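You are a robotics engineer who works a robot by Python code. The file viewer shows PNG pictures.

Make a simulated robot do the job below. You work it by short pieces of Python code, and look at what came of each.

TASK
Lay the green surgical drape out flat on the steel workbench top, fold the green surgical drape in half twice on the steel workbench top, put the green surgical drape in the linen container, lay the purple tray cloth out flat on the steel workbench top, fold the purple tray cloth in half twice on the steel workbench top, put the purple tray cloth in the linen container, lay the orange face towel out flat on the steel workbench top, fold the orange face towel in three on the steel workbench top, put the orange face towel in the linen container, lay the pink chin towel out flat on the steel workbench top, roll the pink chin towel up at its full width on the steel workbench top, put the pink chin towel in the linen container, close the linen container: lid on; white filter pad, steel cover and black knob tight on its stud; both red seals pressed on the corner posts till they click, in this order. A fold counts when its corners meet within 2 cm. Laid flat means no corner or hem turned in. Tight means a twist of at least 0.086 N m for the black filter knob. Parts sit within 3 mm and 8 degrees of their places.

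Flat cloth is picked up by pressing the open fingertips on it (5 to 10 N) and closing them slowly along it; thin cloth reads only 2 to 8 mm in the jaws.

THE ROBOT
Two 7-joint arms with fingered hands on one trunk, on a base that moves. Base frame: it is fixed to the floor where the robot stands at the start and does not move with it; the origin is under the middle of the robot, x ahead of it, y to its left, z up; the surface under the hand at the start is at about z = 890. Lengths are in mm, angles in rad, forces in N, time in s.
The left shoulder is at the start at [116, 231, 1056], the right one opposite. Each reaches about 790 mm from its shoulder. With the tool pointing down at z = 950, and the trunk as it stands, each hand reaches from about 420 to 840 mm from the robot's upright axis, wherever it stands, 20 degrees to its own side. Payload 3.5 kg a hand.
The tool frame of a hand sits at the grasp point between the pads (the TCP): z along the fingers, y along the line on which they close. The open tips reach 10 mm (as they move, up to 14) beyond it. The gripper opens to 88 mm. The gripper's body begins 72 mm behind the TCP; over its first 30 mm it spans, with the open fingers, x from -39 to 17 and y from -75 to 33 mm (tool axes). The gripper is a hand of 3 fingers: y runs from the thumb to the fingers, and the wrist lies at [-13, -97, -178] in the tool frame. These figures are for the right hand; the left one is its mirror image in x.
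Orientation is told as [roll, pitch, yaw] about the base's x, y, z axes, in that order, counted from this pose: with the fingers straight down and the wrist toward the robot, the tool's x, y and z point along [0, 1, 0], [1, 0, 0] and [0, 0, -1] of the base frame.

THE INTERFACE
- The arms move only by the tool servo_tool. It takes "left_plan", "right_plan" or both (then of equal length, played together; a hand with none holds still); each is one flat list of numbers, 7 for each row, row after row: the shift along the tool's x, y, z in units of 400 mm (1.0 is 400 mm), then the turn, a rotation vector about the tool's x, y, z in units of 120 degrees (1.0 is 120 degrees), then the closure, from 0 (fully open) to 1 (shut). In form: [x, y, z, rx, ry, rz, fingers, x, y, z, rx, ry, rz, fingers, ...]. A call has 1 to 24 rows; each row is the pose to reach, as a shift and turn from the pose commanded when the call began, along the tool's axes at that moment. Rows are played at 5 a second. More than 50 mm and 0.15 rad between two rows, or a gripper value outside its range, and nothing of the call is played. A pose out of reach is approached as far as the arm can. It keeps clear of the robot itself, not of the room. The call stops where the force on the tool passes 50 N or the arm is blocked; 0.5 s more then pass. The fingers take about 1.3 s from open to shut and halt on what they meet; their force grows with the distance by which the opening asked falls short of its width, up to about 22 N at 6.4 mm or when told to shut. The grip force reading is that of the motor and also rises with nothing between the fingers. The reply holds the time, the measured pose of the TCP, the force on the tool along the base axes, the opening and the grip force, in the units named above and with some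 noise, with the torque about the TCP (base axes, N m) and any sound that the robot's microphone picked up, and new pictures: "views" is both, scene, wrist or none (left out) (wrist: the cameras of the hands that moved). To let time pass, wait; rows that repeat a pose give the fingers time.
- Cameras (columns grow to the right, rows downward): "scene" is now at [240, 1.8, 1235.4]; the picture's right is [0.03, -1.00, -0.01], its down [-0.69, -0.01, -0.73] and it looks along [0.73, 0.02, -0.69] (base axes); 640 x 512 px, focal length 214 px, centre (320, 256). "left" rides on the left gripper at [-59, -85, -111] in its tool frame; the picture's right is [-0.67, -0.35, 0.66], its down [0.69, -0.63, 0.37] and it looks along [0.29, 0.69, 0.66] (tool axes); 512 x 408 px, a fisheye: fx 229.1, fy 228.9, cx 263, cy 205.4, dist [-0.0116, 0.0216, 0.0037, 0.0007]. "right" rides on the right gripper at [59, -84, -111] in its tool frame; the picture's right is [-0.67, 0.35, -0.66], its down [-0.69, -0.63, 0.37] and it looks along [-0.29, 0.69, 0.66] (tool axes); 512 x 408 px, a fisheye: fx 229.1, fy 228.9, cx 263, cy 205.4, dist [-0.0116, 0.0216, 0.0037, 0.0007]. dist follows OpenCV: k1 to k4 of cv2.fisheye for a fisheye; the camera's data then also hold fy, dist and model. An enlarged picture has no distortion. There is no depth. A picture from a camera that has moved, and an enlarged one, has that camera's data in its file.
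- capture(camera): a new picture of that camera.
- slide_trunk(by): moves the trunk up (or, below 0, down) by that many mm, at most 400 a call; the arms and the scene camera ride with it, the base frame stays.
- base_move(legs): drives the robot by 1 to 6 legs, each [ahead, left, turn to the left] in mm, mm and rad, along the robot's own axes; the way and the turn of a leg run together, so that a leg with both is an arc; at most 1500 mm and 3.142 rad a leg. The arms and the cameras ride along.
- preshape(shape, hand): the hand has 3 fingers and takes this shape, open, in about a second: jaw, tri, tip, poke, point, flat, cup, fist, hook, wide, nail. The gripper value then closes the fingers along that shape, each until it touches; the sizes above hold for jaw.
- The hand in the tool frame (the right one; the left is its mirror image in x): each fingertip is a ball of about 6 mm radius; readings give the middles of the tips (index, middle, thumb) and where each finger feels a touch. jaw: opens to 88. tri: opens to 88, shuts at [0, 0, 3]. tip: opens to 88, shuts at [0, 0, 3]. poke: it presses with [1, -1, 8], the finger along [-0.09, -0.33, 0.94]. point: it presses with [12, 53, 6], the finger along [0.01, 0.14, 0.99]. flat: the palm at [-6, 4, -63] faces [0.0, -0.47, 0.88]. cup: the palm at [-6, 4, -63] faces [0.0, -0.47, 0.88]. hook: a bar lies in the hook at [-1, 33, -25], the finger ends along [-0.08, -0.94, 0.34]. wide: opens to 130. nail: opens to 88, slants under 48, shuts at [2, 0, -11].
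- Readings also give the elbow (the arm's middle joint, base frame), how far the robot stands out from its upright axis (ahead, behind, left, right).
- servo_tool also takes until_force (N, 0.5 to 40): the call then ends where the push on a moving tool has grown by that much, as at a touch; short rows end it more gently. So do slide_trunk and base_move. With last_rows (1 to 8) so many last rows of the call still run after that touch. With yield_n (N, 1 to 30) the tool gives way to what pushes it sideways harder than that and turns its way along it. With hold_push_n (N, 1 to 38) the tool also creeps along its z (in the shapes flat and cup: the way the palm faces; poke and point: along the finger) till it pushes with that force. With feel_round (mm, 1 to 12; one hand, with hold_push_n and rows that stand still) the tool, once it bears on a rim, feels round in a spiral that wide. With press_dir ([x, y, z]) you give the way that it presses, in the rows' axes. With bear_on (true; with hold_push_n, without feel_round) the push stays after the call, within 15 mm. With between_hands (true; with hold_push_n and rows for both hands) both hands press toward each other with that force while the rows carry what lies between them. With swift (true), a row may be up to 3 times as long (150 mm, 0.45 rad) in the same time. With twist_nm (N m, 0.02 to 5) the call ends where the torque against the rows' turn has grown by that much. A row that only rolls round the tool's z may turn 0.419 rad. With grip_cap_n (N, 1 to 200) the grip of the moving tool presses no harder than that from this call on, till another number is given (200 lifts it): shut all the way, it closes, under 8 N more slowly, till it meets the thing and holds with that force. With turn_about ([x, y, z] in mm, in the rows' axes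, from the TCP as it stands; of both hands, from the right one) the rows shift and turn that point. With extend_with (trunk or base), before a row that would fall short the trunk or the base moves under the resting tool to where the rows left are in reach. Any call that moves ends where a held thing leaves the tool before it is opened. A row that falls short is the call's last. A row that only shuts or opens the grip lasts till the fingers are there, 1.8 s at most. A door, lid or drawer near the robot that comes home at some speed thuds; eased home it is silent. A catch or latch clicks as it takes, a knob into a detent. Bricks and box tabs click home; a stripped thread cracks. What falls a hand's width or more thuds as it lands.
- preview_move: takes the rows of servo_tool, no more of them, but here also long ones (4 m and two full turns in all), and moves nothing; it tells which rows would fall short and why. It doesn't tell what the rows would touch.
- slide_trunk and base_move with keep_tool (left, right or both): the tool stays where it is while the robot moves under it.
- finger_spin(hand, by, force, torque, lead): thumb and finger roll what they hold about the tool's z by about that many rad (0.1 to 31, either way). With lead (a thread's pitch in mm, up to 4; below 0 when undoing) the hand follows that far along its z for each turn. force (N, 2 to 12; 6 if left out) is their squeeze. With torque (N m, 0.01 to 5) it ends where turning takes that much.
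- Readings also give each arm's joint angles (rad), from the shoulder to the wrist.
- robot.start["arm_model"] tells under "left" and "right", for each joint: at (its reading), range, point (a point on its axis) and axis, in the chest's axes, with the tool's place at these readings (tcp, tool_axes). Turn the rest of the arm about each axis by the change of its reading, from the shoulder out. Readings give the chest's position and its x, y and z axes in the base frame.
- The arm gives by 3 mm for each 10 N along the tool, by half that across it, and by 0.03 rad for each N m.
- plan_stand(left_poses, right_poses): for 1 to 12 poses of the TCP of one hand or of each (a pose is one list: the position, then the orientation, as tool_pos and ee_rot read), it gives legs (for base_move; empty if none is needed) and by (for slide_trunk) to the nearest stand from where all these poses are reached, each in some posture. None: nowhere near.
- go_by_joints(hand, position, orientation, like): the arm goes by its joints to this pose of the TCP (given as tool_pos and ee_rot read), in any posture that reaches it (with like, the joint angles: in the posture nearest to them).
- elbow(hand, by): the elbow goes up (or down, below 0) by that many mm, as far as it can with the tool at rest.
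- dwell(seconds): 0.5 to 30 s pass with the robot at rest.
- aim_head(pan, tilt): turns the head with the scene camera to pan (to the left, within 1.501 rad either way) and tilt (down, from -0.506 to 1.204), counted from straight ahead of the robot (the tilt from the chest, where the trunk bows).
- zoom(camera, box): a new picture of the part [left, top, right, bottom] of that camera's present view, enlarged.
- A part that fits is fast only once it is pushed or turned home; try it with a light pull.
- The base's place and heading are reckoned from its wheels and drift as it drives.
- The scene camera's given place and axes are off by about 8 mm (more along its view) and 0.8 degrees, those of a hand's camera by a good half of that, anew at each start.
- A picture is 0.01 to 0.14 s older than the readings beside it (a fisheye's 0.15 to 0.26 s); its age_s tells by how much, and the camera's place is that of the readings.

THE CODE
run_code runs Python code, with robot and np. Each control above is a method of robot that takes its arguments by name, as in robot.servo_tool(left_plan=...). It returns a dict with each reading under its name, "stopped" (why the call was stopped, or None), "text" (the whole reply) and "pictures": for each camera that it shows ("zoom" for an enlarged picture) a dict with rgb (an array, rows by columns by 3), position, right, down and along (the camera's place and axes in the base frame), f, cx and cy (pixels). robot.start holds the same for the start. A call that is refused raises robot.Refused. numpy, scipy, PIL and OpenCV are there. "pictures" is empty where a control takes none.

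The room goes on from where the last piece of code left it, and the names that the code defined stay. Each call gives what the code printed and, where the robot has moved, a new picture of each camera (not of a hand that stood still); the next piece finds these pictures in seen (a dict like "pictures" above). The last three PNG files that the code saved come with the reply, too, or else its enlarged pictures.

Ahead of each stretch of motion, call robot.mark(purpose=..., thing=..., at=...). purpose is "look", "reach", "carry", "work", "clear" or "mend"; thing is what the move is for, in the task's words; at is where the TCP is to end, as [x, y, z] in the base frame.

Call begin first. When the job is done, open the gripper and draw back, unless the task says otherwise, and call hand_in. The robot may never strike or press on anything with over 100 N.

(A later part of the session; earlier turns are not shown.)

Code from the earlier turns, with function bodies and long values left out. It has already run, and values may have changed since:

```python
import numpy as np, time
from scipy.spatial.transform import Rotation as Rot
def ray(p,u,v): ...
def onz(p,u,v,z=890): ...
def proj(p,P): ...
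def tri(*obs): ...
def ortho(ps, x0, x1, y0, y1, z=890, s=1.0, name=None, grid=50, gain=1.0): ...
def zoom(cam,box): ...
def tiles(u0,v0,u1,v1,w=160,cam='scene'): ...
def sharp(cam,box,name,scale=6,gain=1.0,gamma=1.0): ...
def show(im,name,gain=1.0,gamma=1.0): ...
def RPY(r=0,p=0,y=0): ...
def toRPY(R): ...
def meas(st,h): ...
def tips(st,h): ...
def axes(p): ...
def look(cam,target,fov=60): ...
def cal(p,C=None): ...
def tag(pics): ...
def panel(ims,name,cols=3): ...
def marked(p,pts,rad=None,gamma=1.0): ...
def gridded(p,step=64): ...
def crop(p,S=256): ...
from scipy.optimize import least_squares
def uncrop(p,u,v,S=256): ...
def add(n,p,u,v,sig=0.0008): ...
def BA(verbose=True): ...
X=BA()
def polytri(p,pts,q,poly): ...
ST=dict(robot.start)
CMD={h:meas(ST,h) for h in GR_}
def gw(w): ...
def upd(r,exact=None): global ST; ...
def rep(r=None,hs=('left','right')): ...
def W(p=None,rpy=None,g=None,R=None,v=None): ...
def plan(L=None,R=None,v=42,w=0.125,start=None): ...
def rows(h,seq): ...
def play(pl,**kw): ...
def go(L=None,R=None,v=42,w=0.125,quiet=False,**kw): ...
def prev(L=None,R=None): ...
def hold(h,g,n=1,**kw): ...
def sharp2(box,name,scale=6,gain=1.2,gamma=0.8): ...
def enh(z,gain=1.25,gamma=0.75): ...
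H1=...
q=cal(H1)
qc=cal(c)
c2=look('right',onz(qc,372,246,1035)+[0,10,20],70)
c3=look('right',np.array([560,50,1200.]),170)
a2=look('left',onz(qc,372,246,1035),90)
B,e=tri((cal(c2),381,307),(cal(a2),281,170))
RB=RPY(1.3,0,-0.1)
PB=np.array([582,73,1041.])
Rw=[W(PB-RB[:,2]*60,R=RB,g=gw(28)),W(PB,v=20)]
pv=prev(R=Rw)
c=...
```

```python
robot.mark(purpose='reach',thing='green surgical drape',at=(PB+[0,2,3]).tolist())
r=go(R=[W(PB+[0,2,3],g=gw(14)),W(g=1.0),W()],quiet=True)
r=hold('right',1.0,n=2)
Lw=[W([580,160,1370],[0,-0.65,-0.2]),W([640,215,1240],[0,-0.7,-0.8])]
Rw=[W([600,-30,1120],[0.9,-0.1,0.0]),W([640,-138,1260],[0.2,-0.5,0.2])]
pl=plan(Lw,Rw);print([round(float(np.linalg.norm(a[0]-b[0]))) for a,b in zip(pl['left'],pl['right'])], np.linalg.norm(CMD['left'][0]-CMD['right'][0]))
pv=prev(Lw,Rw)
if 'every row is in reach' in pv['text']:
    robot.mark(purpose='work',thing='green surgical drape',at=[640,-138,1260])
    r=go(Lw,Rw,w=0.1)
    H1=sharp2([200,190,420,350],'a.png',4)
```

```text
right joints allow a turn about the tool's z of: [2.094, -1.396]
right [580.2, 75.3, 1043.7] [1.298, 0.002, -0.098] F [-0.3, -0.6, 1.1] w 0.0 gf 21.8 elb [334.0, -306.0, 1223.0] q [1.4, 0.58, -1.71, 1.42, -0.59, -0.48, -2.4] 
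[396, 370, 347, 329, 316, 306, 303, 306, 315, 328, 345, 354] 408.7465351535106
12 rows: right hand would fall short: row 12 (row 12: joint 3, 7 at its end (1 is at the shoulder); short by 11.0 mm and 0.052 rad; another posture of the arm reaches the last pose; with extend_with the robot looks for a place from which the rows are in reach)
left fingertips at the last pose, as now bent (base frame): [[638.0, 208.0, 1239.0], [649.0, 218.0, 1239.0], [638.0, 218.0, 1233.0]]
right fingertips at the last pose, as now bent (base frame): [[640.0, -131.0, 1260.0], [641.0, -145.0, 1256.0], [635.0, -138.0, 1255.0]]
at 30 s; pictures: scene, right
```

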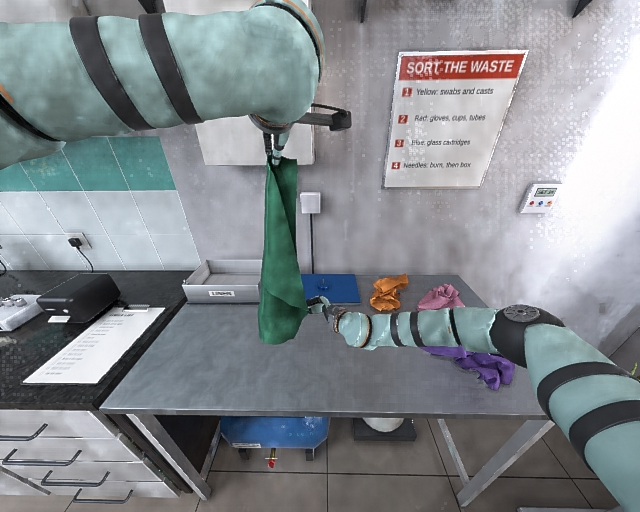

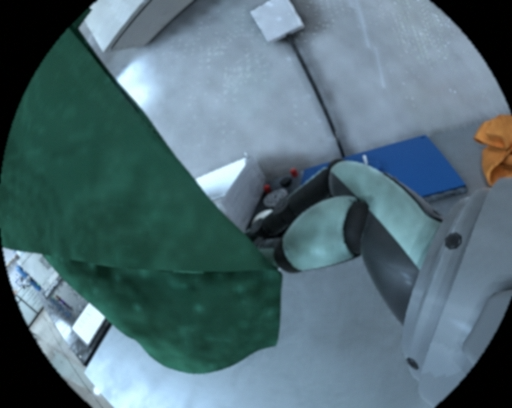

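```python
c=look('right',PB,110);b=look('scene',PB,60);a=look('left',PB,50)
panel([enh(c),enh(a),enh(b)],'b.png',3)
AM=robot.start['arm_model']
def chest(st=None):
    st=st or ST; return np.array(st['chest position'],float),np.array(st['chest axes'],float).T
def fk(h,q,ch=None):
    m=AM[h];Rm=np.eye(3);t=np.zeros(3);ax=[];pt=[]
    for i in range(7):
        a=np.array(m['axis'][i],float);a/=np.linalg.norm(a);p=np.array(m['point'][i],float)
        ax.append(Rm@a);pt.append(Rm@p+t)
        D=Rot.from_rotvec(a*(q[i]-m['at'][i])).as_matrix()
        t=Rm@(p-D@p)+t;Rm=Rm@D
    P=Rm@np.array(m['tcp'])+t;Rt=Rm@np.array(m['tool_axes']).T
    c,C=ch or chest()
    return C@P+c,C@Rt,np.array(ax)@C.T,np.array(pt)@C.T+c
def ik(h,p,R,q0,ch=None,qref=None,wref=0.0,it=60):
    q=np.array(q0,float);lo,hi=np.array(AM[h]['range']).T
    def res(q):
        P,Rt,_,_=fk(h,q,ch)
        return np.concatenate([(P-p),Rot.from_matrix(Rt@R.T).as_rotvec()*200,(q-q0)*1.0,(q-(lo+hi)/2)**3/((hi-lo)/2)**3*2+0])
    s=least_squares(res,np.clip(q,lo+.021,hi-.021),bounds=(lo+.02,hi-.02),max_nfev=it)
    r=res(s.x);return s.x,np.linalg.norm(r[:3]),np.linalg.norm(r[3:6])/200
for h in ('left','right'):
    P,Rt,ax,pt=fk(h,ST[h+'_joint angles']);print(h,P,ST[h+'_tool_pos'],pt[1],pt[3],pt[5],np.linalg.norm(pt[3]-pt[1]),np.linalg.norm(pt[5]-pt[3]))
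q=np.array(ST['right_joint angles'])
for p,R,g in plan(Lw,Rw)['right']:
    q,e,a=ik('right',p,R,q);print(np.round(q,2).tolist(),round(e,1))
```

```text
left [ 534.3   90.8 1452.9] [541.4, 90.1, 1450.4] [  37.7  231.  1282.1] [ 249.7  300.8 1486.2] [ 359.9   41.9 1544.3] 302.52961115423375 287.28624596561457
right [ 576.1   75.1 1046.3] [580.2, 75.3, 1043.7] [  41.6 -235.2 1266.4] [ 332.1 -305.4 1219. ] [ 462.5  -89.3 1081.7] 302.5910576288434 287.35163123310554
[1.5, 0.59, -1.84, 1.42, -0.63, -0.51, -2.25] 0.0
[1.61, 0.66, -1.94, 1.48, -0.63, -0.47, -2.24] 0.0
[1.71, 0.72, -2.02, 1.52, -0.66, -0.41, -2.24] 0.0
[1.8, 0.77, -2.08, 1.54, -0.71, -0.32, -2.24] 0.0
[1.88, 0.81, -2.13, 1.55, -0.81, -0.23, -2.22] 0.0
[2.0, 0.82, -2.24, 1.57, -0.78, -0.23, -2.27] 0.0
[2.1, 0.82, -2.34, 1.59, -0.74, -0.24, -2.33] 0.0
[2.2, 0.81, -2.43, 1.6, -0.71, -0.23, -2.4] 0.0
[2.29, 0.8, -2.52, 1.6, -0.69, -0.23, -2.45] 0.0
[2.34, 0.81, -2.55, 1.59, -0.56, -0.2, -2.68] 0.0
[2.38, 0.83, -2.55, 1.57, -0.39, -0.15, -2.98] 0.6
[2.39, 0.84, -2.55, 1.55, -0.45, -0.13, -2.98] 1.7
at 30 s; pictures: b.png
```

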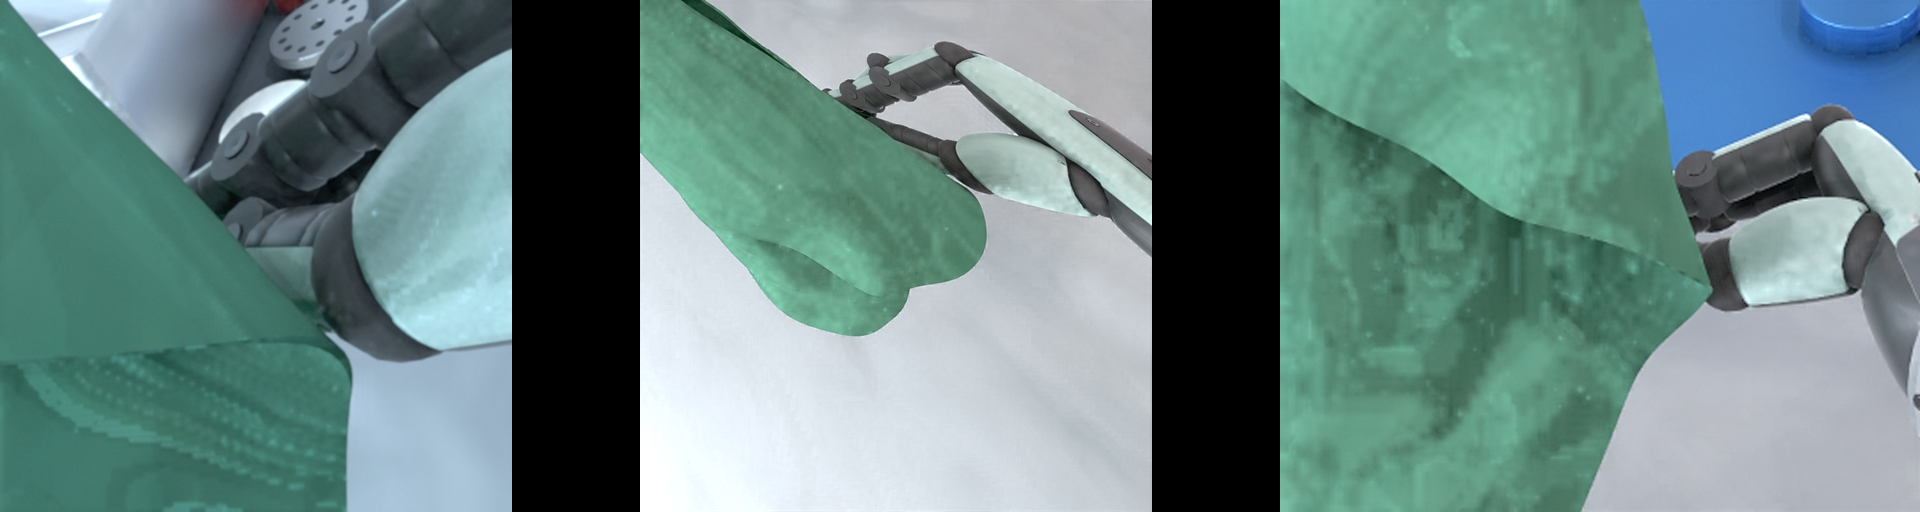

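```python
def pv_(L=None,R=None):
    pl=plan(L,R);N=len(next(iter(pl.values())));idx=sorted(set(np.linspace(0,N-1,min(N,24)).round().astype(int)))
    r=robot.preview_move(**{h+'_plan':rows(h,[s[i] for i in idx]) for h,s in pl.items()})
    t=[l for l in r['text'].split('\n') if 'fingertips' not in l];return ('every row is in reach' in r['text']),N,' | '.join(t)[:230]
def jway(h,qg,n=3):
    q0=np.array(ST[h+'_joint angles']);off=CMD[h][0]-fk(h,q0)[0]
    return [fk(h,q0+(qg-q0)*t)[:2] for t in np.linspace(0,1,n+1)[1:]]
qg,e,a=ik('right',np.array([640,-138,1260.]),RPY(0.2,-0.5,0.2),[1.5,1.1,-1.3,1.6,-1.6,1.0,-2.3]);print(qg.round(2).tolist(),e)
for p,R in jway('right',qg,4): print(p,toRPY(R).round(2).tolist())
lay=[W([700,-138,1160],[0.1,-0.6,0.2]),W([435,-138,905],[0,-0.7,0.2])]
for mid in ([1.1,0.3,0.0],[1.0,0.2,0.1],[1.0,0.4,0.2],[0.9,0.1,-0.2],[0.9,0.15,0.0],[0.8,0.3,-0.2]):
    Rw=[W([595,0,1090],mid),W([640,-138,1260],[0.2,-0.4,0.2])]
    print(mid,pv_(R=Rw)[0],pv_(R=Rw+lay))
```

```text
[1.75, 1.11, -1.48, 1.59, -2.25, 0.67, -2.21] 0.006115280714338518
[ 573.6   56.1 1100.2] [1.13, -0.15, 0.11]
[ 582.6   13.8 1139.7] [0.84, -0.26, 0.25]
[ 608.9  -52.1 1186.2] [0.51, -0.35, 0.28]
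[ 640. -138. 1260.] [0.2, -0.5, 0.2]
[1.1, 0.3, 0.0] True (False, 34, 'right hand would fall short: row 16, 17, 18, 19, 20, 21, 22, 23, 24 (row 16: joint 5 at its end (1 is at the shoulder); short by 16.0 mm and 0.017 rad; another posture of the arm reaches the last pose; with extend_with the robot l')
[1.0, 0.2, 0.1] True (False, 33, 'right hand would fall short: row 16, 17, 18, 19, 20, 21, 22, 23, 24 (row 16: joint 5 at its end (1 is at the shoulder); short by 18.0 mm and 0.017 rad; another posture of the arm reaches the last pose; with extend_with the robot l')
[1.0, 0.4, 0.2] True (False, 36, 'right hand would fall short: row 17, 18, 19, 20, 21, 22, 23, 24 (row 17: joint 5 at its end (1 is at the shoulder); short by 12.0 mm and 0.0 rad; another posture of the arm reaches the last pose; with extend_with the robot looks f')
[0.9, 0.1, -0.2] False (False, 32, 'right hand would fall short: row 12, 16, 17, 18, 19, 20, 21, 22, 23, 24 (row 12: joint 3 at its end (1 is at the shoulder); short by 11.0 mm and 0.087 rad; another posture of the arm reaches the last pose; with extend_with the rob')
[0.9, 0.15, 0.0] True (False, 32, 'right hand would fall short: row 16, 17, 18, 19, 20, 21, 22, 23, 24 (row 16: joint 5 at its end (1 is at the shoulder); short by 17.0 mm and 0.017 rad; another posture of the arm reaches the last pose; with extend_with the robot l')
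[0.8, 0.3, -0.2] True (False, 34, 'right hand would fall short: row 16, 17, 18, 19, 20, 21, 22, 23, 24 (row 16: joint 5 at its end (1 is at the shoulder); short by 9.0 mm and 0.017 rad; another posture of the arm reaches the last pose; with extend_with the robot lo')
at 30 s; pictures: scene
```

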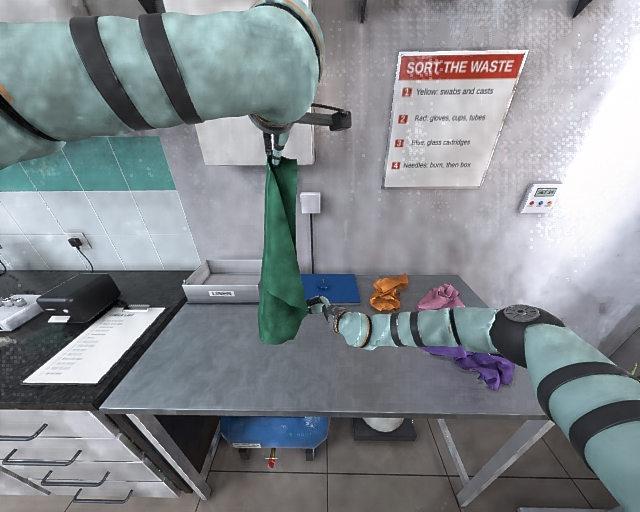

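```python
for mid in ([1.1,0.3,0.0],[1.0,0.2,0.1],[0.9,0.15,0.0]):
  for pit,yaw in ((-0.6,0.7),(-0.3,0.4),(-0.5,0.9)):
    lay=[W([700,-138,1160],[0.0,pit,yaw]),W([435,-138,905],[0,pit,yaw])]
    Rw=[W([595,0,1090],mid),W([640,-138,1260],[0.0,pit,yaw])]
    print(mid,pit,yaw,pv_(R=Rw)[0],pv_(R=Rw+lay))
print(pv_(L=Lw+[W([700,215,1160]),W([465,215,905],[0,-0.7,-1.1])]))
```

```text
[1.1, 0.3, 0.0] -0.6 0.7 True (True, 37, 'every row is in reach')
[1.1, 0.3, 0.0] -0.3 0.4 True (False, 36, 'right hand would fall short: row 22, 23, 24 (row 22: joint 5 at its end (1 is at the shoulder); short by 37.0 mm and 0.0 rad; another posture of the arm reaches the last pose; with extend_with the robot looks for a place from whic')
[1.1, 0.3, 0.0] -0.5 0.9 True (True, 38, 'every row is in reach')
[1.0, 0.2, 0.1] -0.6 0.7 True (True, 36, 'every row is in reach')
[1.0, 0.2, 0.1] -0.3 0.4 True (False, 34, 'right hand would fall short: row 22, 23, 24 (row 22: joint 5 at its end (1 is at the shoulder); short by 36.0 mm and 0.0 rad; another posture of the arm reaches the last pose; with extend_with the robot looks for a place from whic')
[1.0, 0.2, 0.1] -0.5 0.9 True (True, 37, 'every row is in reach')
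[0.9, 0.15, 0.0] -0.6 0.7 False (False, 36, 'right hand would fall short: row 12, 13, 14, 15, 16, 17, 18, 19 (row 12: joint 7 at its end (1 is at the shoulder); short by 7.0 mm and 0.07 rad; another posture of the arm reaches the last pose; with extend_with the robot looks f')
[0.9, 0.15, 0.0] -0.3 0.4 True (False, 34, 'right hand would fall short: row 22, 23, 24 (row 22: joint 5 at its end (1 is at the shoulder); short by 38.0 mm and 0.0 rad; another posture of the arm reaches the last pose; with extend_with the robot looks for a place from whic')
[0.9, 0.15, 0.0] -0.5 0.9 True (False, 36, 'right hand would fall short: row 10, 11, 12, 13, 14, 15, 16, 17, 18, 19, 20, 21, 22 (row 10: joint 7 at its end (1 is at the shoulder); short by 26.0 mm and 0.14 rad; another posture of the arm reaches the last pose; with extend_w')
(True, 29, 'every row is in reach')
at 30 s; pictures: scene
```

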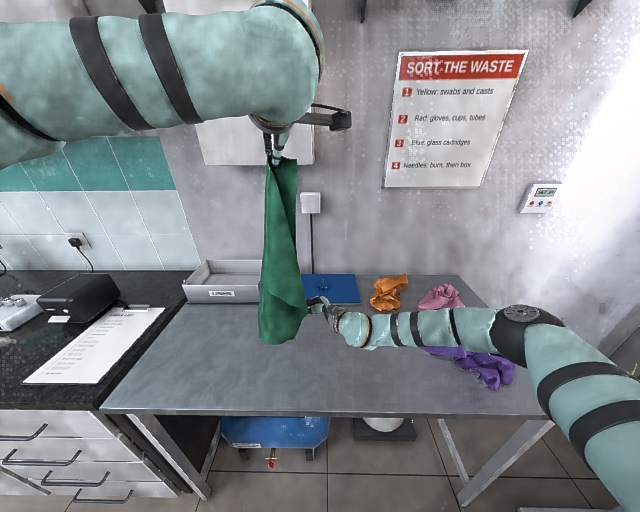

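```python
Lw=[W([560,130,1420],[0,-0.62,0.05]),W([640,220,1240],[0,-0.7,-0.8])]
Rw=[W([595,0,1090],[1.05,0.25,0.05]),W([640,-142,1260],[0,-0.6,0.7])]
pl=plan(Lw,Rw);print([round(float(np.linalg.norm(a[0]-b[0]))) for a,b in zip(pl['left'],pl['right'])])
ok=pv_(Lw,Rw);print(ok)
if ok[0]:
    robot.mark(purpose='work',thing='green surgical drape',at=[640,-142,1260])
    r=go(Lw,Rw)
    H1=sharp2([210,200,410,340],'a.png',4)
```

```text
[401, 384, 369, 355, 343, 333, 326, 322, 321, 323, 326, 332, 340, 348, 358, 363]
(True, 16, 'every row is in reach')
left joints allow a turn about the tool's z of: [1.047, -0.175] | right joints allow a turn about the tool's z of: [2.793, -1.222]
left [640.3, 220.3, 1239.8] [0.004, -0.699, -0.8] F [0.0, 0.1, 0.2] w 0.1 gf 21.8 elb [250.0, 458.0, 1256.0] q [1.19, 1.15, -0.84, 1.37, 2.35, -0.65, -0.53] 
right [638.2, -140.8, 1260.4] [-0.001, -0.597, 0.695] F [-0.6, 0.8, -0.5] w 0.0 gf 22.2 elb [255.0, -382.0, 1434.0] q [2.12, 1.08, -2.16, 1.49, -2.45, -0.19, -1.58]
at 36 s; pictures: scene, right, left, a.png
```

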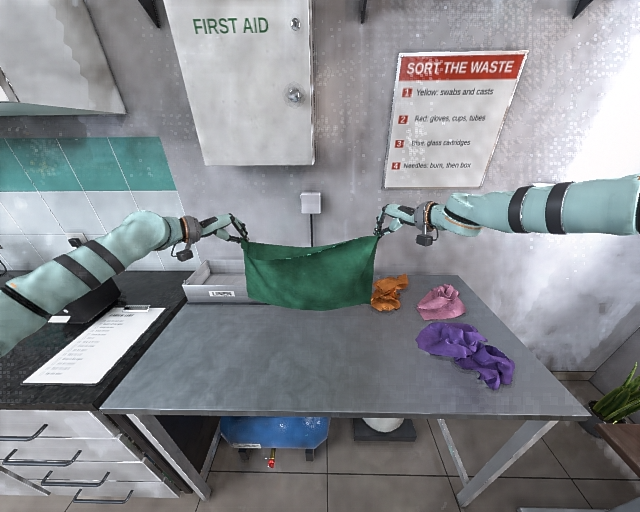

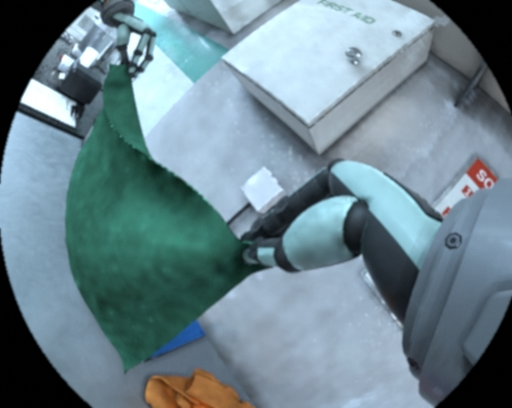

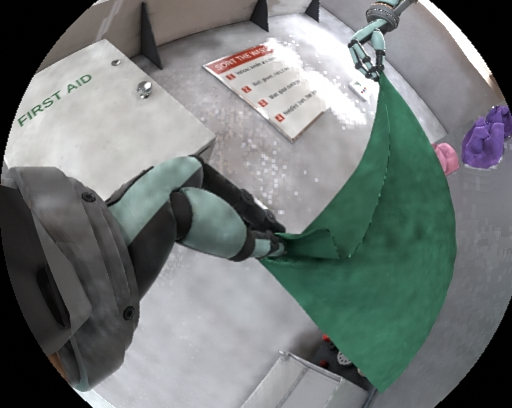

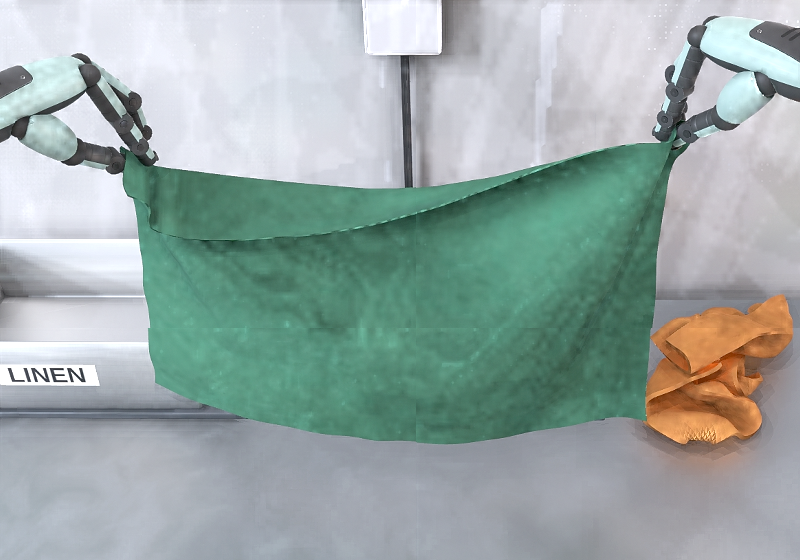

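```python
def cap(c):
    p=robot.capture(camera=c)['pictures'][c];p['cam']=c;p['B']=axes(p);return p
l=cap('left');rr=cap('right');q=cal(H1)
C1=tri((q,157,383),(cal(l),383,393));C2=tri((q,647,420),(cal(rr),125,371));print(C1,C2,np.linalg.norm(C1[0]-C2[0]))
a=look('left',np.array(ST['left_tool_pos'])+[0,-25,-20],150);b=look('right',np.array(ST['right_tool_pos']),110);c=look('scene',np.array(ST['left_tool_pos'])+[0,-25,-20],50)
panel([enh(a),enh(b),enh(c)],'b.png',3)
```

```text
(array([ 671.6,  257.5, 1013.1]), [4.6, 4.6]) (array([ 667.8, -158.2,  984.8]), [3.6, 3.6]) 416.75641578989115
at 37 s; pictures: b.png
```

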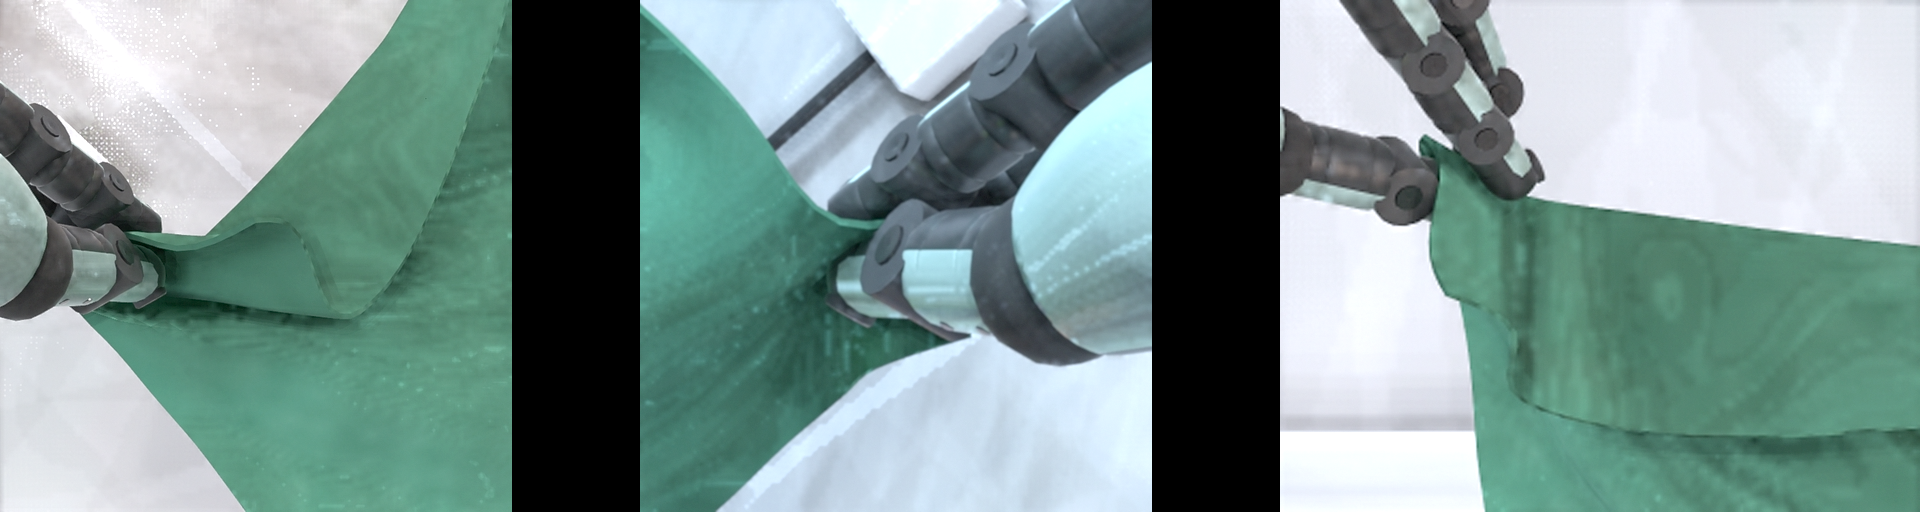

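```python
ZT=890.
Lw=[W([705,228,1165]),W([665,228,1110]),W([550,228,1000],[0,-0.7,-1.0]),W([468,228,942],[0,-0.7,-1.2])]
Rw=[W([705,-156,1192]),W([660,-156,1135]),W([535,-156,1015]),W([437,-156,940],[0,-0.65,0.7])]
ok=pv_(Lw,Rw);print(ok)
if ok[0]:
    robot.mark(purpose='work',thing='green surgical drape',at=[437,-156,940])
    r=go(Lw,Rw,v=28)
    H1=sharp2([190,290,420,420],'a.png',4)
```

```text
(True, 13, 'every row is in reach')
left joints allow a turn about the tool's z of: [3.316, -0.873] | right joints allow a turn about the tool's z of: [0.175, -1.92]
left [467.8, 228.7, 943.0] [-0.002, -0.704, -1.197] F [0.3, 0.3, -0.1] w 0.1 gf 21.8 elb [126.0, 456.0, 1058.0] q [0.31, 0.85, -0.36, 1.46, 2.56, -1.12, -1.23] 
right [435.2, -154.2, 940.8] [-0.002, -0.648, 0.696] F [0.6, 0.9, -0.3] w 0.0 gf 22.1 elb [89.0, -471.0, 1071.0] q [0.19, 0.95, -0.65, 2.04, -2.88, 0.26, -2.7]
at 42 s; pictures: scene, right, left, a.png
```

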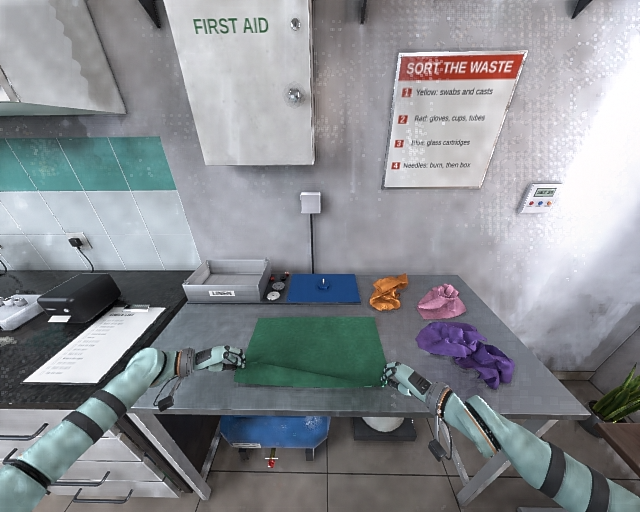

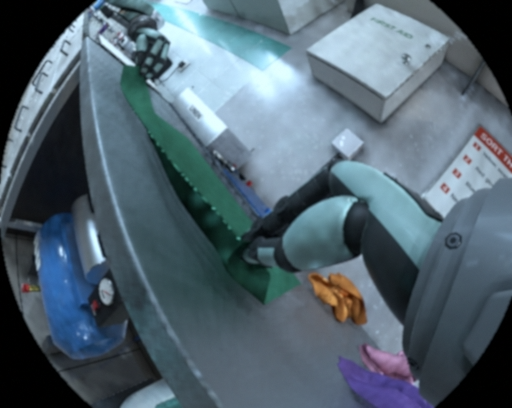

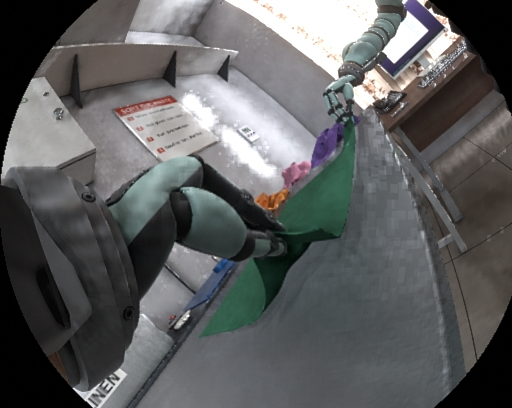

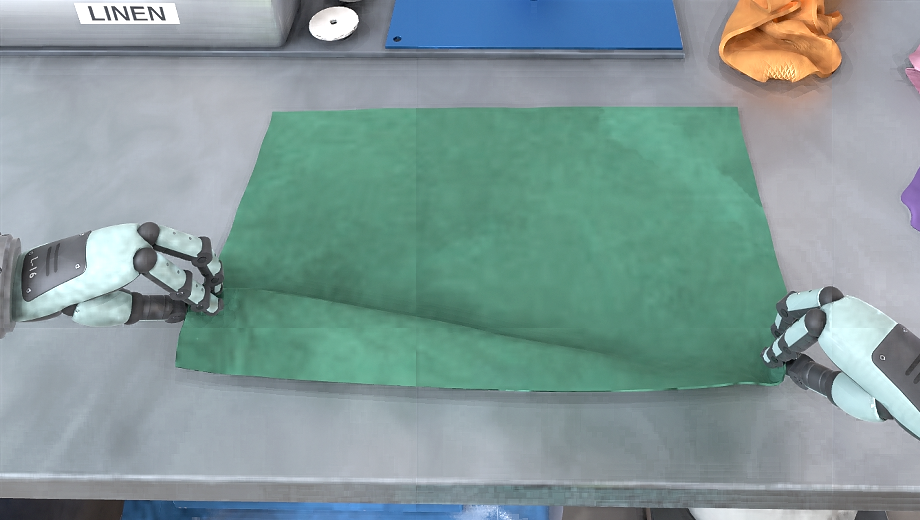

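```python
Lw=[W([460,228,908])];Rw=[W([428,-156,908],[0,-0.65,0.85])]
def outdir(R): d=-R[:,2].copy();d[2]=0;return d/np.linalg.norm(d)
dl=outdir(RPY(0,-0.7,-1.2));dr=outdir(RPY(0,-0.65,0.85))
pL=np.array([460,228,908.]);pR=np.array([428,-156,908.])
L2=[W(pL+[0,0,3],g=gw(16)),W(pL+dl*35+[0,0,6],v=18),W(pL+dl*55+[0,0,70],[0,-0.45,-0.9],g=gw(30))]
R2=[W(pR+[0,0,3],g=gw(16)),W(pR+dr*35+[0,0,6],v=18),W(pR+dr*45+[0,0,70],[0,-0.45,0.9],g=gw(30))]
ok=pv_(Lw+L2,Rw+R2);print(ok)
if ok[0]:
    robot.mark(purpose='work',thing='green surgical drape',at=pR.tolist())
    r=go(Lw,Rw,v=15)
    robot.mark(purpose='clear',thing='green surgical drape',at=R2[-1]['p'].tolist())
    r=go(L2[:1],R2[:1],quiet=True);r=go(L2[1:],R2[1:])
    H1=sharp2([190,290,420,420],'a.png',4)
    ortho(cal(H1),370,790,-280,330,s=1.6,name='b.png',gain=1.3)
```

```text
(True, 9, 'every row is in reach')
left joints allow a turn about the tool's z of: [3.142, -1.745] | right joints allow a turn about the tool's z of: [0.524, -1.745]
left [459.3, 227.6, 908.8] [-0.002, -0.704, -1.197] F [0.6, 0.5, 0.2] w 0.1 gf 22.3 elb [122.0, 444.0, 1049.0] q [0.28, 0.79, -0.35, 1.39, 2.56, -1.16, -1.3] 
right [426.3, -155.4, 909.7] [0.001, -0.648, 0.847] F [0.9, 0.4, -0.6] w 0.0 gf 22.2 elb [115.0, -485.0, 1098.0] q [0.32, 1.05, -0.87, 1.9, -2.75, -0.03, -2.64] 
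left joints allow a turn about the tool's z of: [3.84, -0.175] | right joints allow a turn about the tool's z of: [0.524, -1.745]
left [438.8, 278.1, 978.2] [0.001, -0.449, -0.899] F [-0.7, 0.3, 0.4] w 30.6 gf 0.0 elb [78.0, 514.0, 1136.0] q [0.15, 1.19, -0.33, 1.87, 2.09, -0.67, -0.74] 
right [396.6, -187.5, 979.4] [-0.007, -0.453, 0.899] F [0.2, -0.3, 0.6] w 30.1 gf 0.0 elb [132.0, -526.0, 1215.0] q [0.6, 1.43, -1.08, 2.18, -2.61, 0.12, -2.55]
at 48 s; pictures: scene, right, left, a.png, b.png
```

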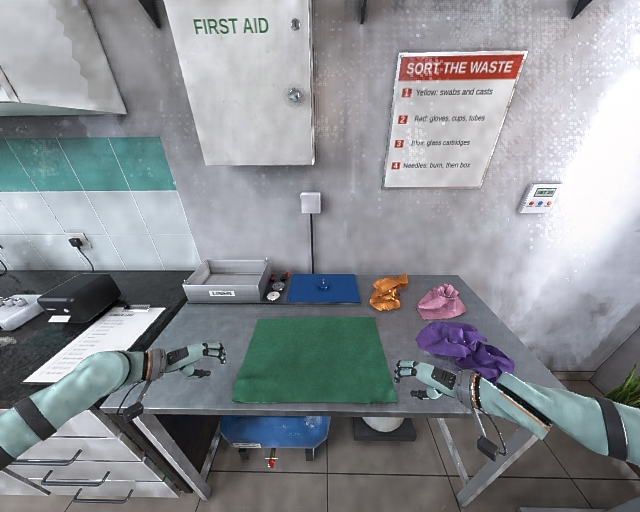

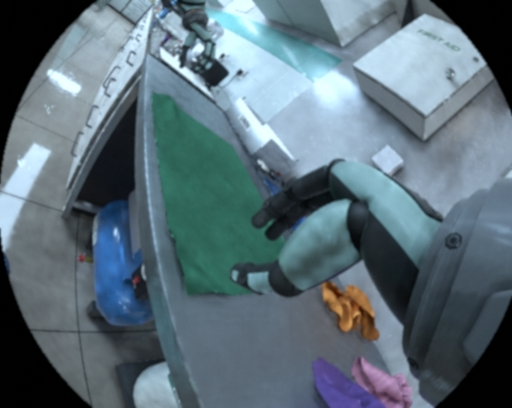

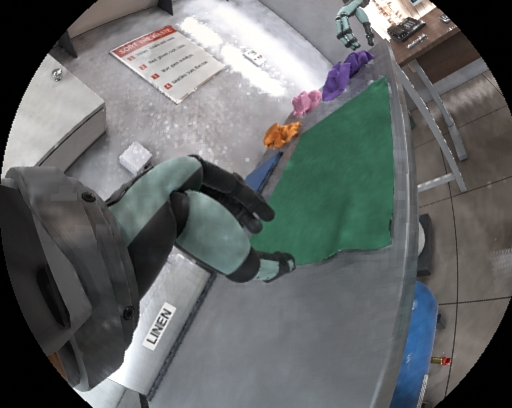

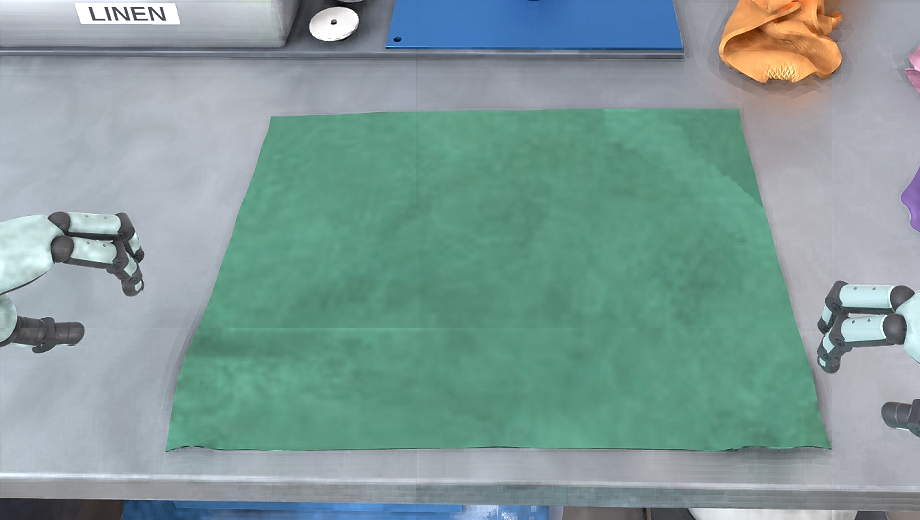

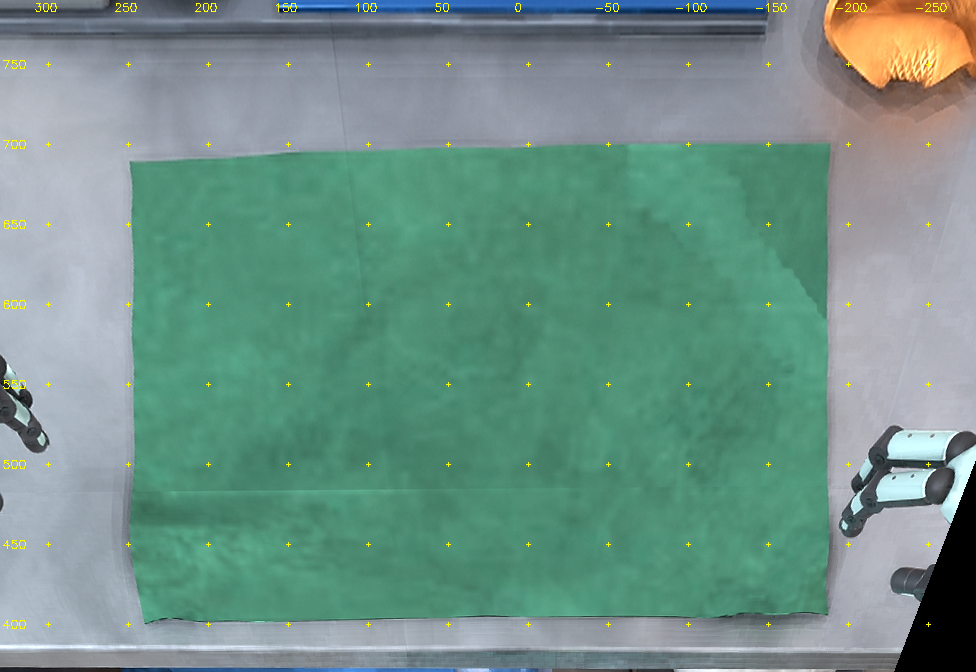

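```python
F2={'h1':X['h1'],'h2':X['h2'],'c3':X['c3'],'pad':X['pad'],'pink':X['pink'],'gNL':[402,240,892],'gNR':[406,-187,892],'gFL':[689,248,892],'gFR':[700,-188,892]}
F2={k:np.array(v,float) for k,v in F2.items()}
FZ2={}
for k,P in F2.items(): FZ2[k,'scene']=look('scene',P,30)
for k in ('gNL','gFL'): FZ2[k,'left']=look('left',F2[k],50)
for k in ('gNR','gFR','pink'): FZ2[k,'right']=look('right',F2[k],50)
FZ2['bump','left']=look('left',np.array([455,245,892.]),70)
ks=list(FZ2);print(ks)
panel([crop(FZ2[k]) for k in ks],'a.png',5)
```

```text
[('h1', 'scene'), ('h2', 'scene'), ('c3', 'scene'), ('pad', 'scene'), ('pink', 'scene'), ('gNL', 'scene'), ('gNR', 'scene'), ('gFL', 'scene'), ('gFR', 'scene'), ('gNL', 'left'), ('gFL', 'left'), ('gNR', 'right'), ('gFR', 'right'), ('pink', 'right'), ('bump', 'left')]
at 48 s; pictures: a.png
```

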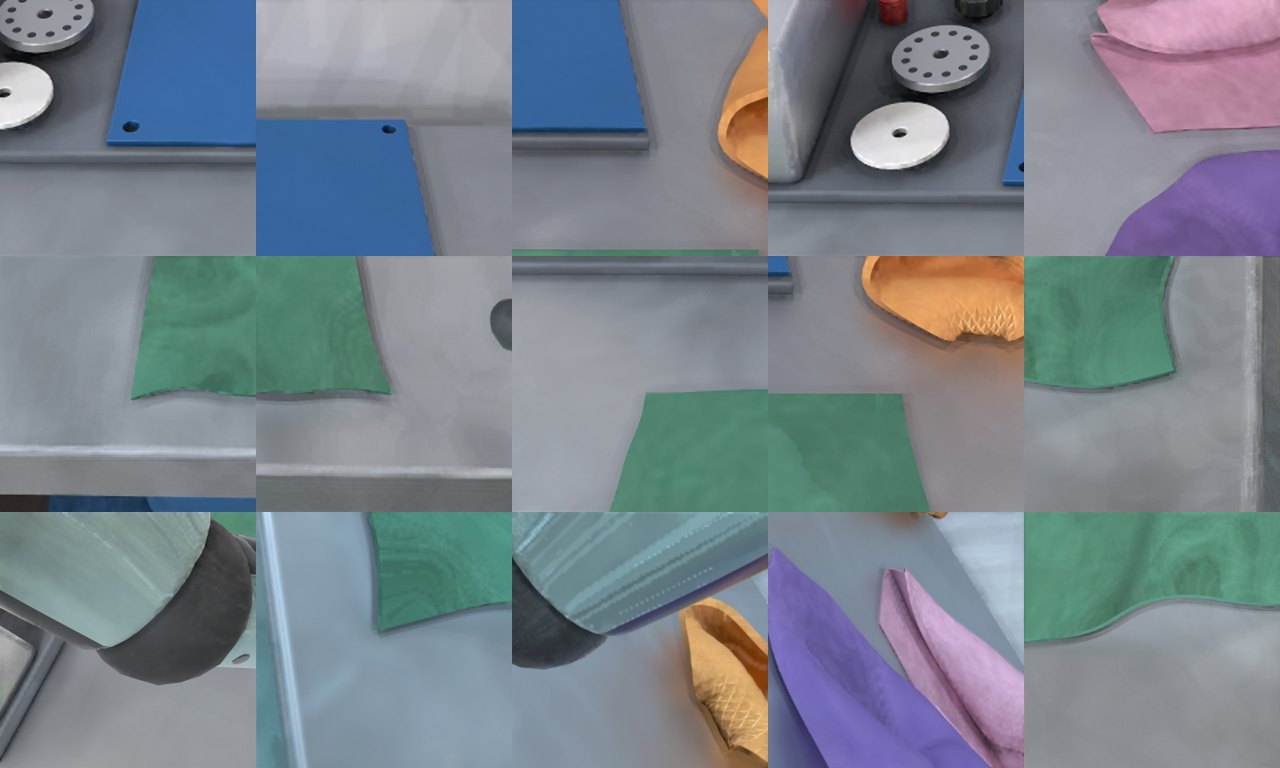

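```python
for n,k,u,v in [('h1',('h1','scene'),131,126),('c1',('h1','scene'),108,142),('h2',('h2','scene'),133,129),('c2',('h2','scene'),149,120),('c3',('c3','scene'),133,128),('pad',('pad','scene'),132,132),('cov',('pad','scene'),172,53),('pink',('pink','scene'),131,132),
  ('gNL',('gNL','scene'),132,143),('gNR',('gNR','scene'),134,137),('gNL',('gNL','left'),150,115),('gNR',('gNR','right'),124,119),('pink',('pink','right'),112,113)]:
    add(n,*uncrop(FZ2[k],u,v),sig=0.0015)
X=BA()
for n,k,u,v in [('gFL',('gFL','scene'),134,137),('gFR',('gFR','scene'),135,138)]:
    p,u,v=uncrop(FZ2[k],u,v);X[n]=onz(cal(p),u,v,892);print(n,X[n])
p,u,v=uncrop(FZ2['bump','left'],155,85);o,d=ray(cal(p),u,v);print('bump',o+d*(X['gNL'][1]+4-o[1])/d[1])
p,u,v=uncrop(FZ2['gNL','scene'],128,195);print('front edge',onz(cal(p),u,v,890))
for pit,yaw in((-0.5,0.0),(-0.5,0.3),(-0.8,0.0)):
    Lw=[W([672,232,960],[0,-0.1,-yaw]),W([672,232,897]),W([560,232,975]),W([445,228,910],[0,pit,-yaw])]
    Rw=[W([680,-172,960],[0,-0.1,yaw]),W([680,-172,897]),W([560,-172,975]),W([445,-172,910],[0,pit,yaw])]
    print(pit,yaw,pv_(L=Lw),pv_(R=Rw))
```

```text
scene [0.28, 0.18, 0.75] [ 2.1  2.  -9.9]
left [-0.52, -0.01, 0.05] [ -2.3   2.5 -10.4]
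right [-0.27, 0.15, -0.1] [0.1 0.4 0.9]
{'A': [549.1, -144.2, 943.8], 'B': [489.4, -218.3, 892.5], 'c1': [771.0, 153.9, 900.8], 'c2': [969.9, -145.5, 900.8], 'c3': [769.9, -145.2, 900.8], 'cov': [859.5, 201.2, 913.6], 'gNL': [396.2, 238.7, 891.3], 'gNR': [403.9, -186.6, 890.2], 'h1': [781.7, 143.9, 900.8], 'h2': [959.9, -135.0, 900.8], 'pad': [795.5, 210.8, 911.6], 'pink': [687.3, -367.8, 891.0]}
rms 0.22496742182586424 [('l1', 'scene', np.float64(0.9)), ('l1', 'left', np.float64(0.9)), ('pink', 'right', np.float64(0.8)), ('l0', 'scene', np.float64(0.8)), ('gNL', 'scene', np.float64(0.7))]
gFL [683.6 248.9 892. ]
gFR [ 695.8 -188.   892. ]
bump [433.8 242.7 903. ]
front edge [382.7 235.  890. ]
-0.5 0.0 (True, 19, 'every row is in reach') (False, 22, 'right hand would fall short: row 18, 19, 20, 21, 22 (row 18: joint 5 at its end (1 is at the shoulder); short by 7.0 mm and 0.017 rad; another posture of the arm reaches the last pose; with extend_with the robot looks for a place ')
-0.5 0.3 (True, 21, 'every row is in reach') (False, 23, 'right hand would fall short: row 19, 20, 21, 22, 23 (row 19: joint 5 at its end (1 is at the shoulder); short by 6.0 mm and 0.017 rad; another posture of the arm reaches the last pose; with extend_with the robot looks for a place ')
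-0.8 0.0 (True, 23, 'every row is in reach') (False, 25, 'right hand would fall short: row 17, 18, 19, 20, 21, 22, 23, 24 (row 17: joint 5 at its end (1 is at the shoulder); short by 8.0 mm and 0.035 rad; another posture of the arm reaches the last pose; with extend_with the robot looks ')
at 48 s; pictures: scene
```

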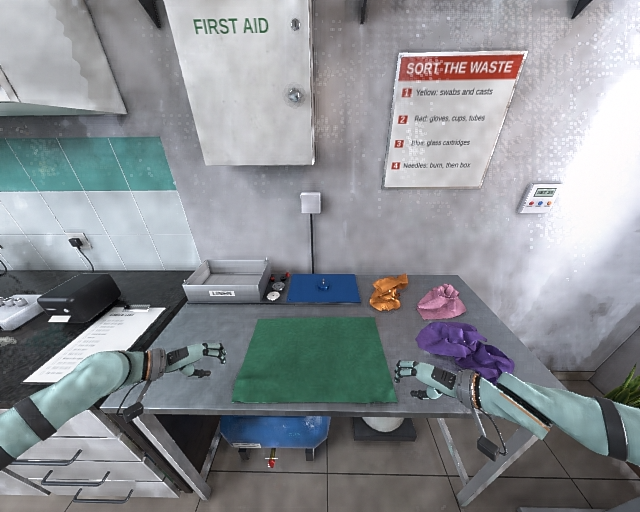

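```python
ZT=889.
pLh=np.array([657,233,945.]);pRh=np.array([669,-172,975.])
qg,e,a=ik('right',pRh,RPY(0,-0.05,0),[0.9,0.9,-1.0,0.9,0.8,-0.7,0.3]);print(qg.round(2).tolist(),e)
q0=np.array(ST['right_joint angles'])
for t in np.linspace(0,1,11):
    P,Rt,ax,pt=fk('right',q0+(qg-q0)*t);print(P.round(),(P+Rt@[59,-84,-111]).round(),pt[3].round())
```

```text
[1.12, 0.54, -0.87, 1.02, 1.02, -1.19, 1.02] 0.005753425993035734
[ 392. -189.  980.] [ 268. -248. 1043.] [ 127. -523. 1216.]
[ 425. -157. 1017.] [ 313. -223. 1094.] [ 147. -513. 1200.]
[ 472. -141. 1069.] [ 374. -227. 1147.] [ 168. -500. 1186.]
[ 531. -150. 1122.] [ 441. -257. 1178.] [ 189. -484. 1174.]
[ 592. -182. 1158.] [ 498. -299. 1176.] [ 210. -467. 1165.]
[ 646. -225. 1166.] [ 537. -328. 1144.] [ 230. -447. 1158.]
[ 686. -264. 1145.] [ 557. -327. 1097.] [ 249. -424. 1153.]
[ 707. -283. 1101.] [ 562. -293. 1057.] [ 267. -400. 1151.]
[ 708. -273. 1048.] [ 562. -234. 1040.] [ 283. -375. 1151.]
[ 694. -233. 1002.] [ 566. -169. 1051.] [ 298. -347. 1153.]
[ 669. -172.  975.] [ 580. -113. 1082.] [ 310. -319. 1157.]
at 48 s; pictures: none, as the robot has not moved
```

```python
robot.mark(purpose='reach',thing='green surgical drape',at=[666,-173,895])
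r=upd(robot.go_by_joints(hand='right',position=[666,-173,970],orientation=[0,-0.05,0],like=[float(x) for x in qg]));rep(r,['right'])
Lw=[W([600,240,975],[0,-0.15,-0.2]),W([654,233,920],[0,-0.03,0],g=gw(34))];Rw=[W([666,-173,945]),W([666,-172,920],[0,-0.03,0],g=gw(34))]
ok=pv_(Lw,Rw);print(ok)
if ok[0]:
    r=go(Lw,Rw)
    ims=[]
    for h,n in(('left','gFL'),('right','gFR')):
        t=tips(ST,h);t[:,2]=891;print(h,ST[h+'_fingertips'])
        z=look(h,t.mean(0),130);ims.append(marked(z,list(t)+[X[n]],None,0.7));FZ2[n,h]=z
    panel(ims,'a.png',2)
```

```text
right [664.4, -174.2, 969.1] [-0.003, -0.05, 0.005] F [0.6, 0.6, -0.4] w 30.3 gf 0.1 elb [307.0, -327.0, 1151.0] q [1.08, 0.56, -0.84, 1.09, 0.99, -1.22, 1.04] 
(True, 9, 'every row is in reach')
left joints allow a turn about the tool's z of: [0.873, -1.047] | right joints allow a turn about the tool's z of: [0.873, -0.698]
left [654.7, 231.4, 921.3] [0.002, -0.027, -0.002] F [-0.3, -0.9, -0.4] w 34.2 gf 0.0 elb [284.0, 350.0, 1122.0] q [0.95, 0.61, -0.76, 1.08, 0.96, -1.12, 0.9] 
right [667.7, -172.3, 921.2] [-0.001, -0.03, -0.005] F [-0.2, 0.1, 0.4] w 33.5 gf 0.0 elb [305.0, -309.0, 1130.0] q [1.05, 0.49, -0.87, 0.96, 0.92, -1.1, 1.0] 
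left [[-5.4, 23.1, 3.5], [9.0, 23.1, 3.8], [-0.5, -23.1, 1.8]]
right [[5.7, 23.8, 3.4], [-9.6, 22.7, 3.2], [-0.3, -24.4, 2.2]]
at 54 s; pictures: scene, right, left, a.png
```

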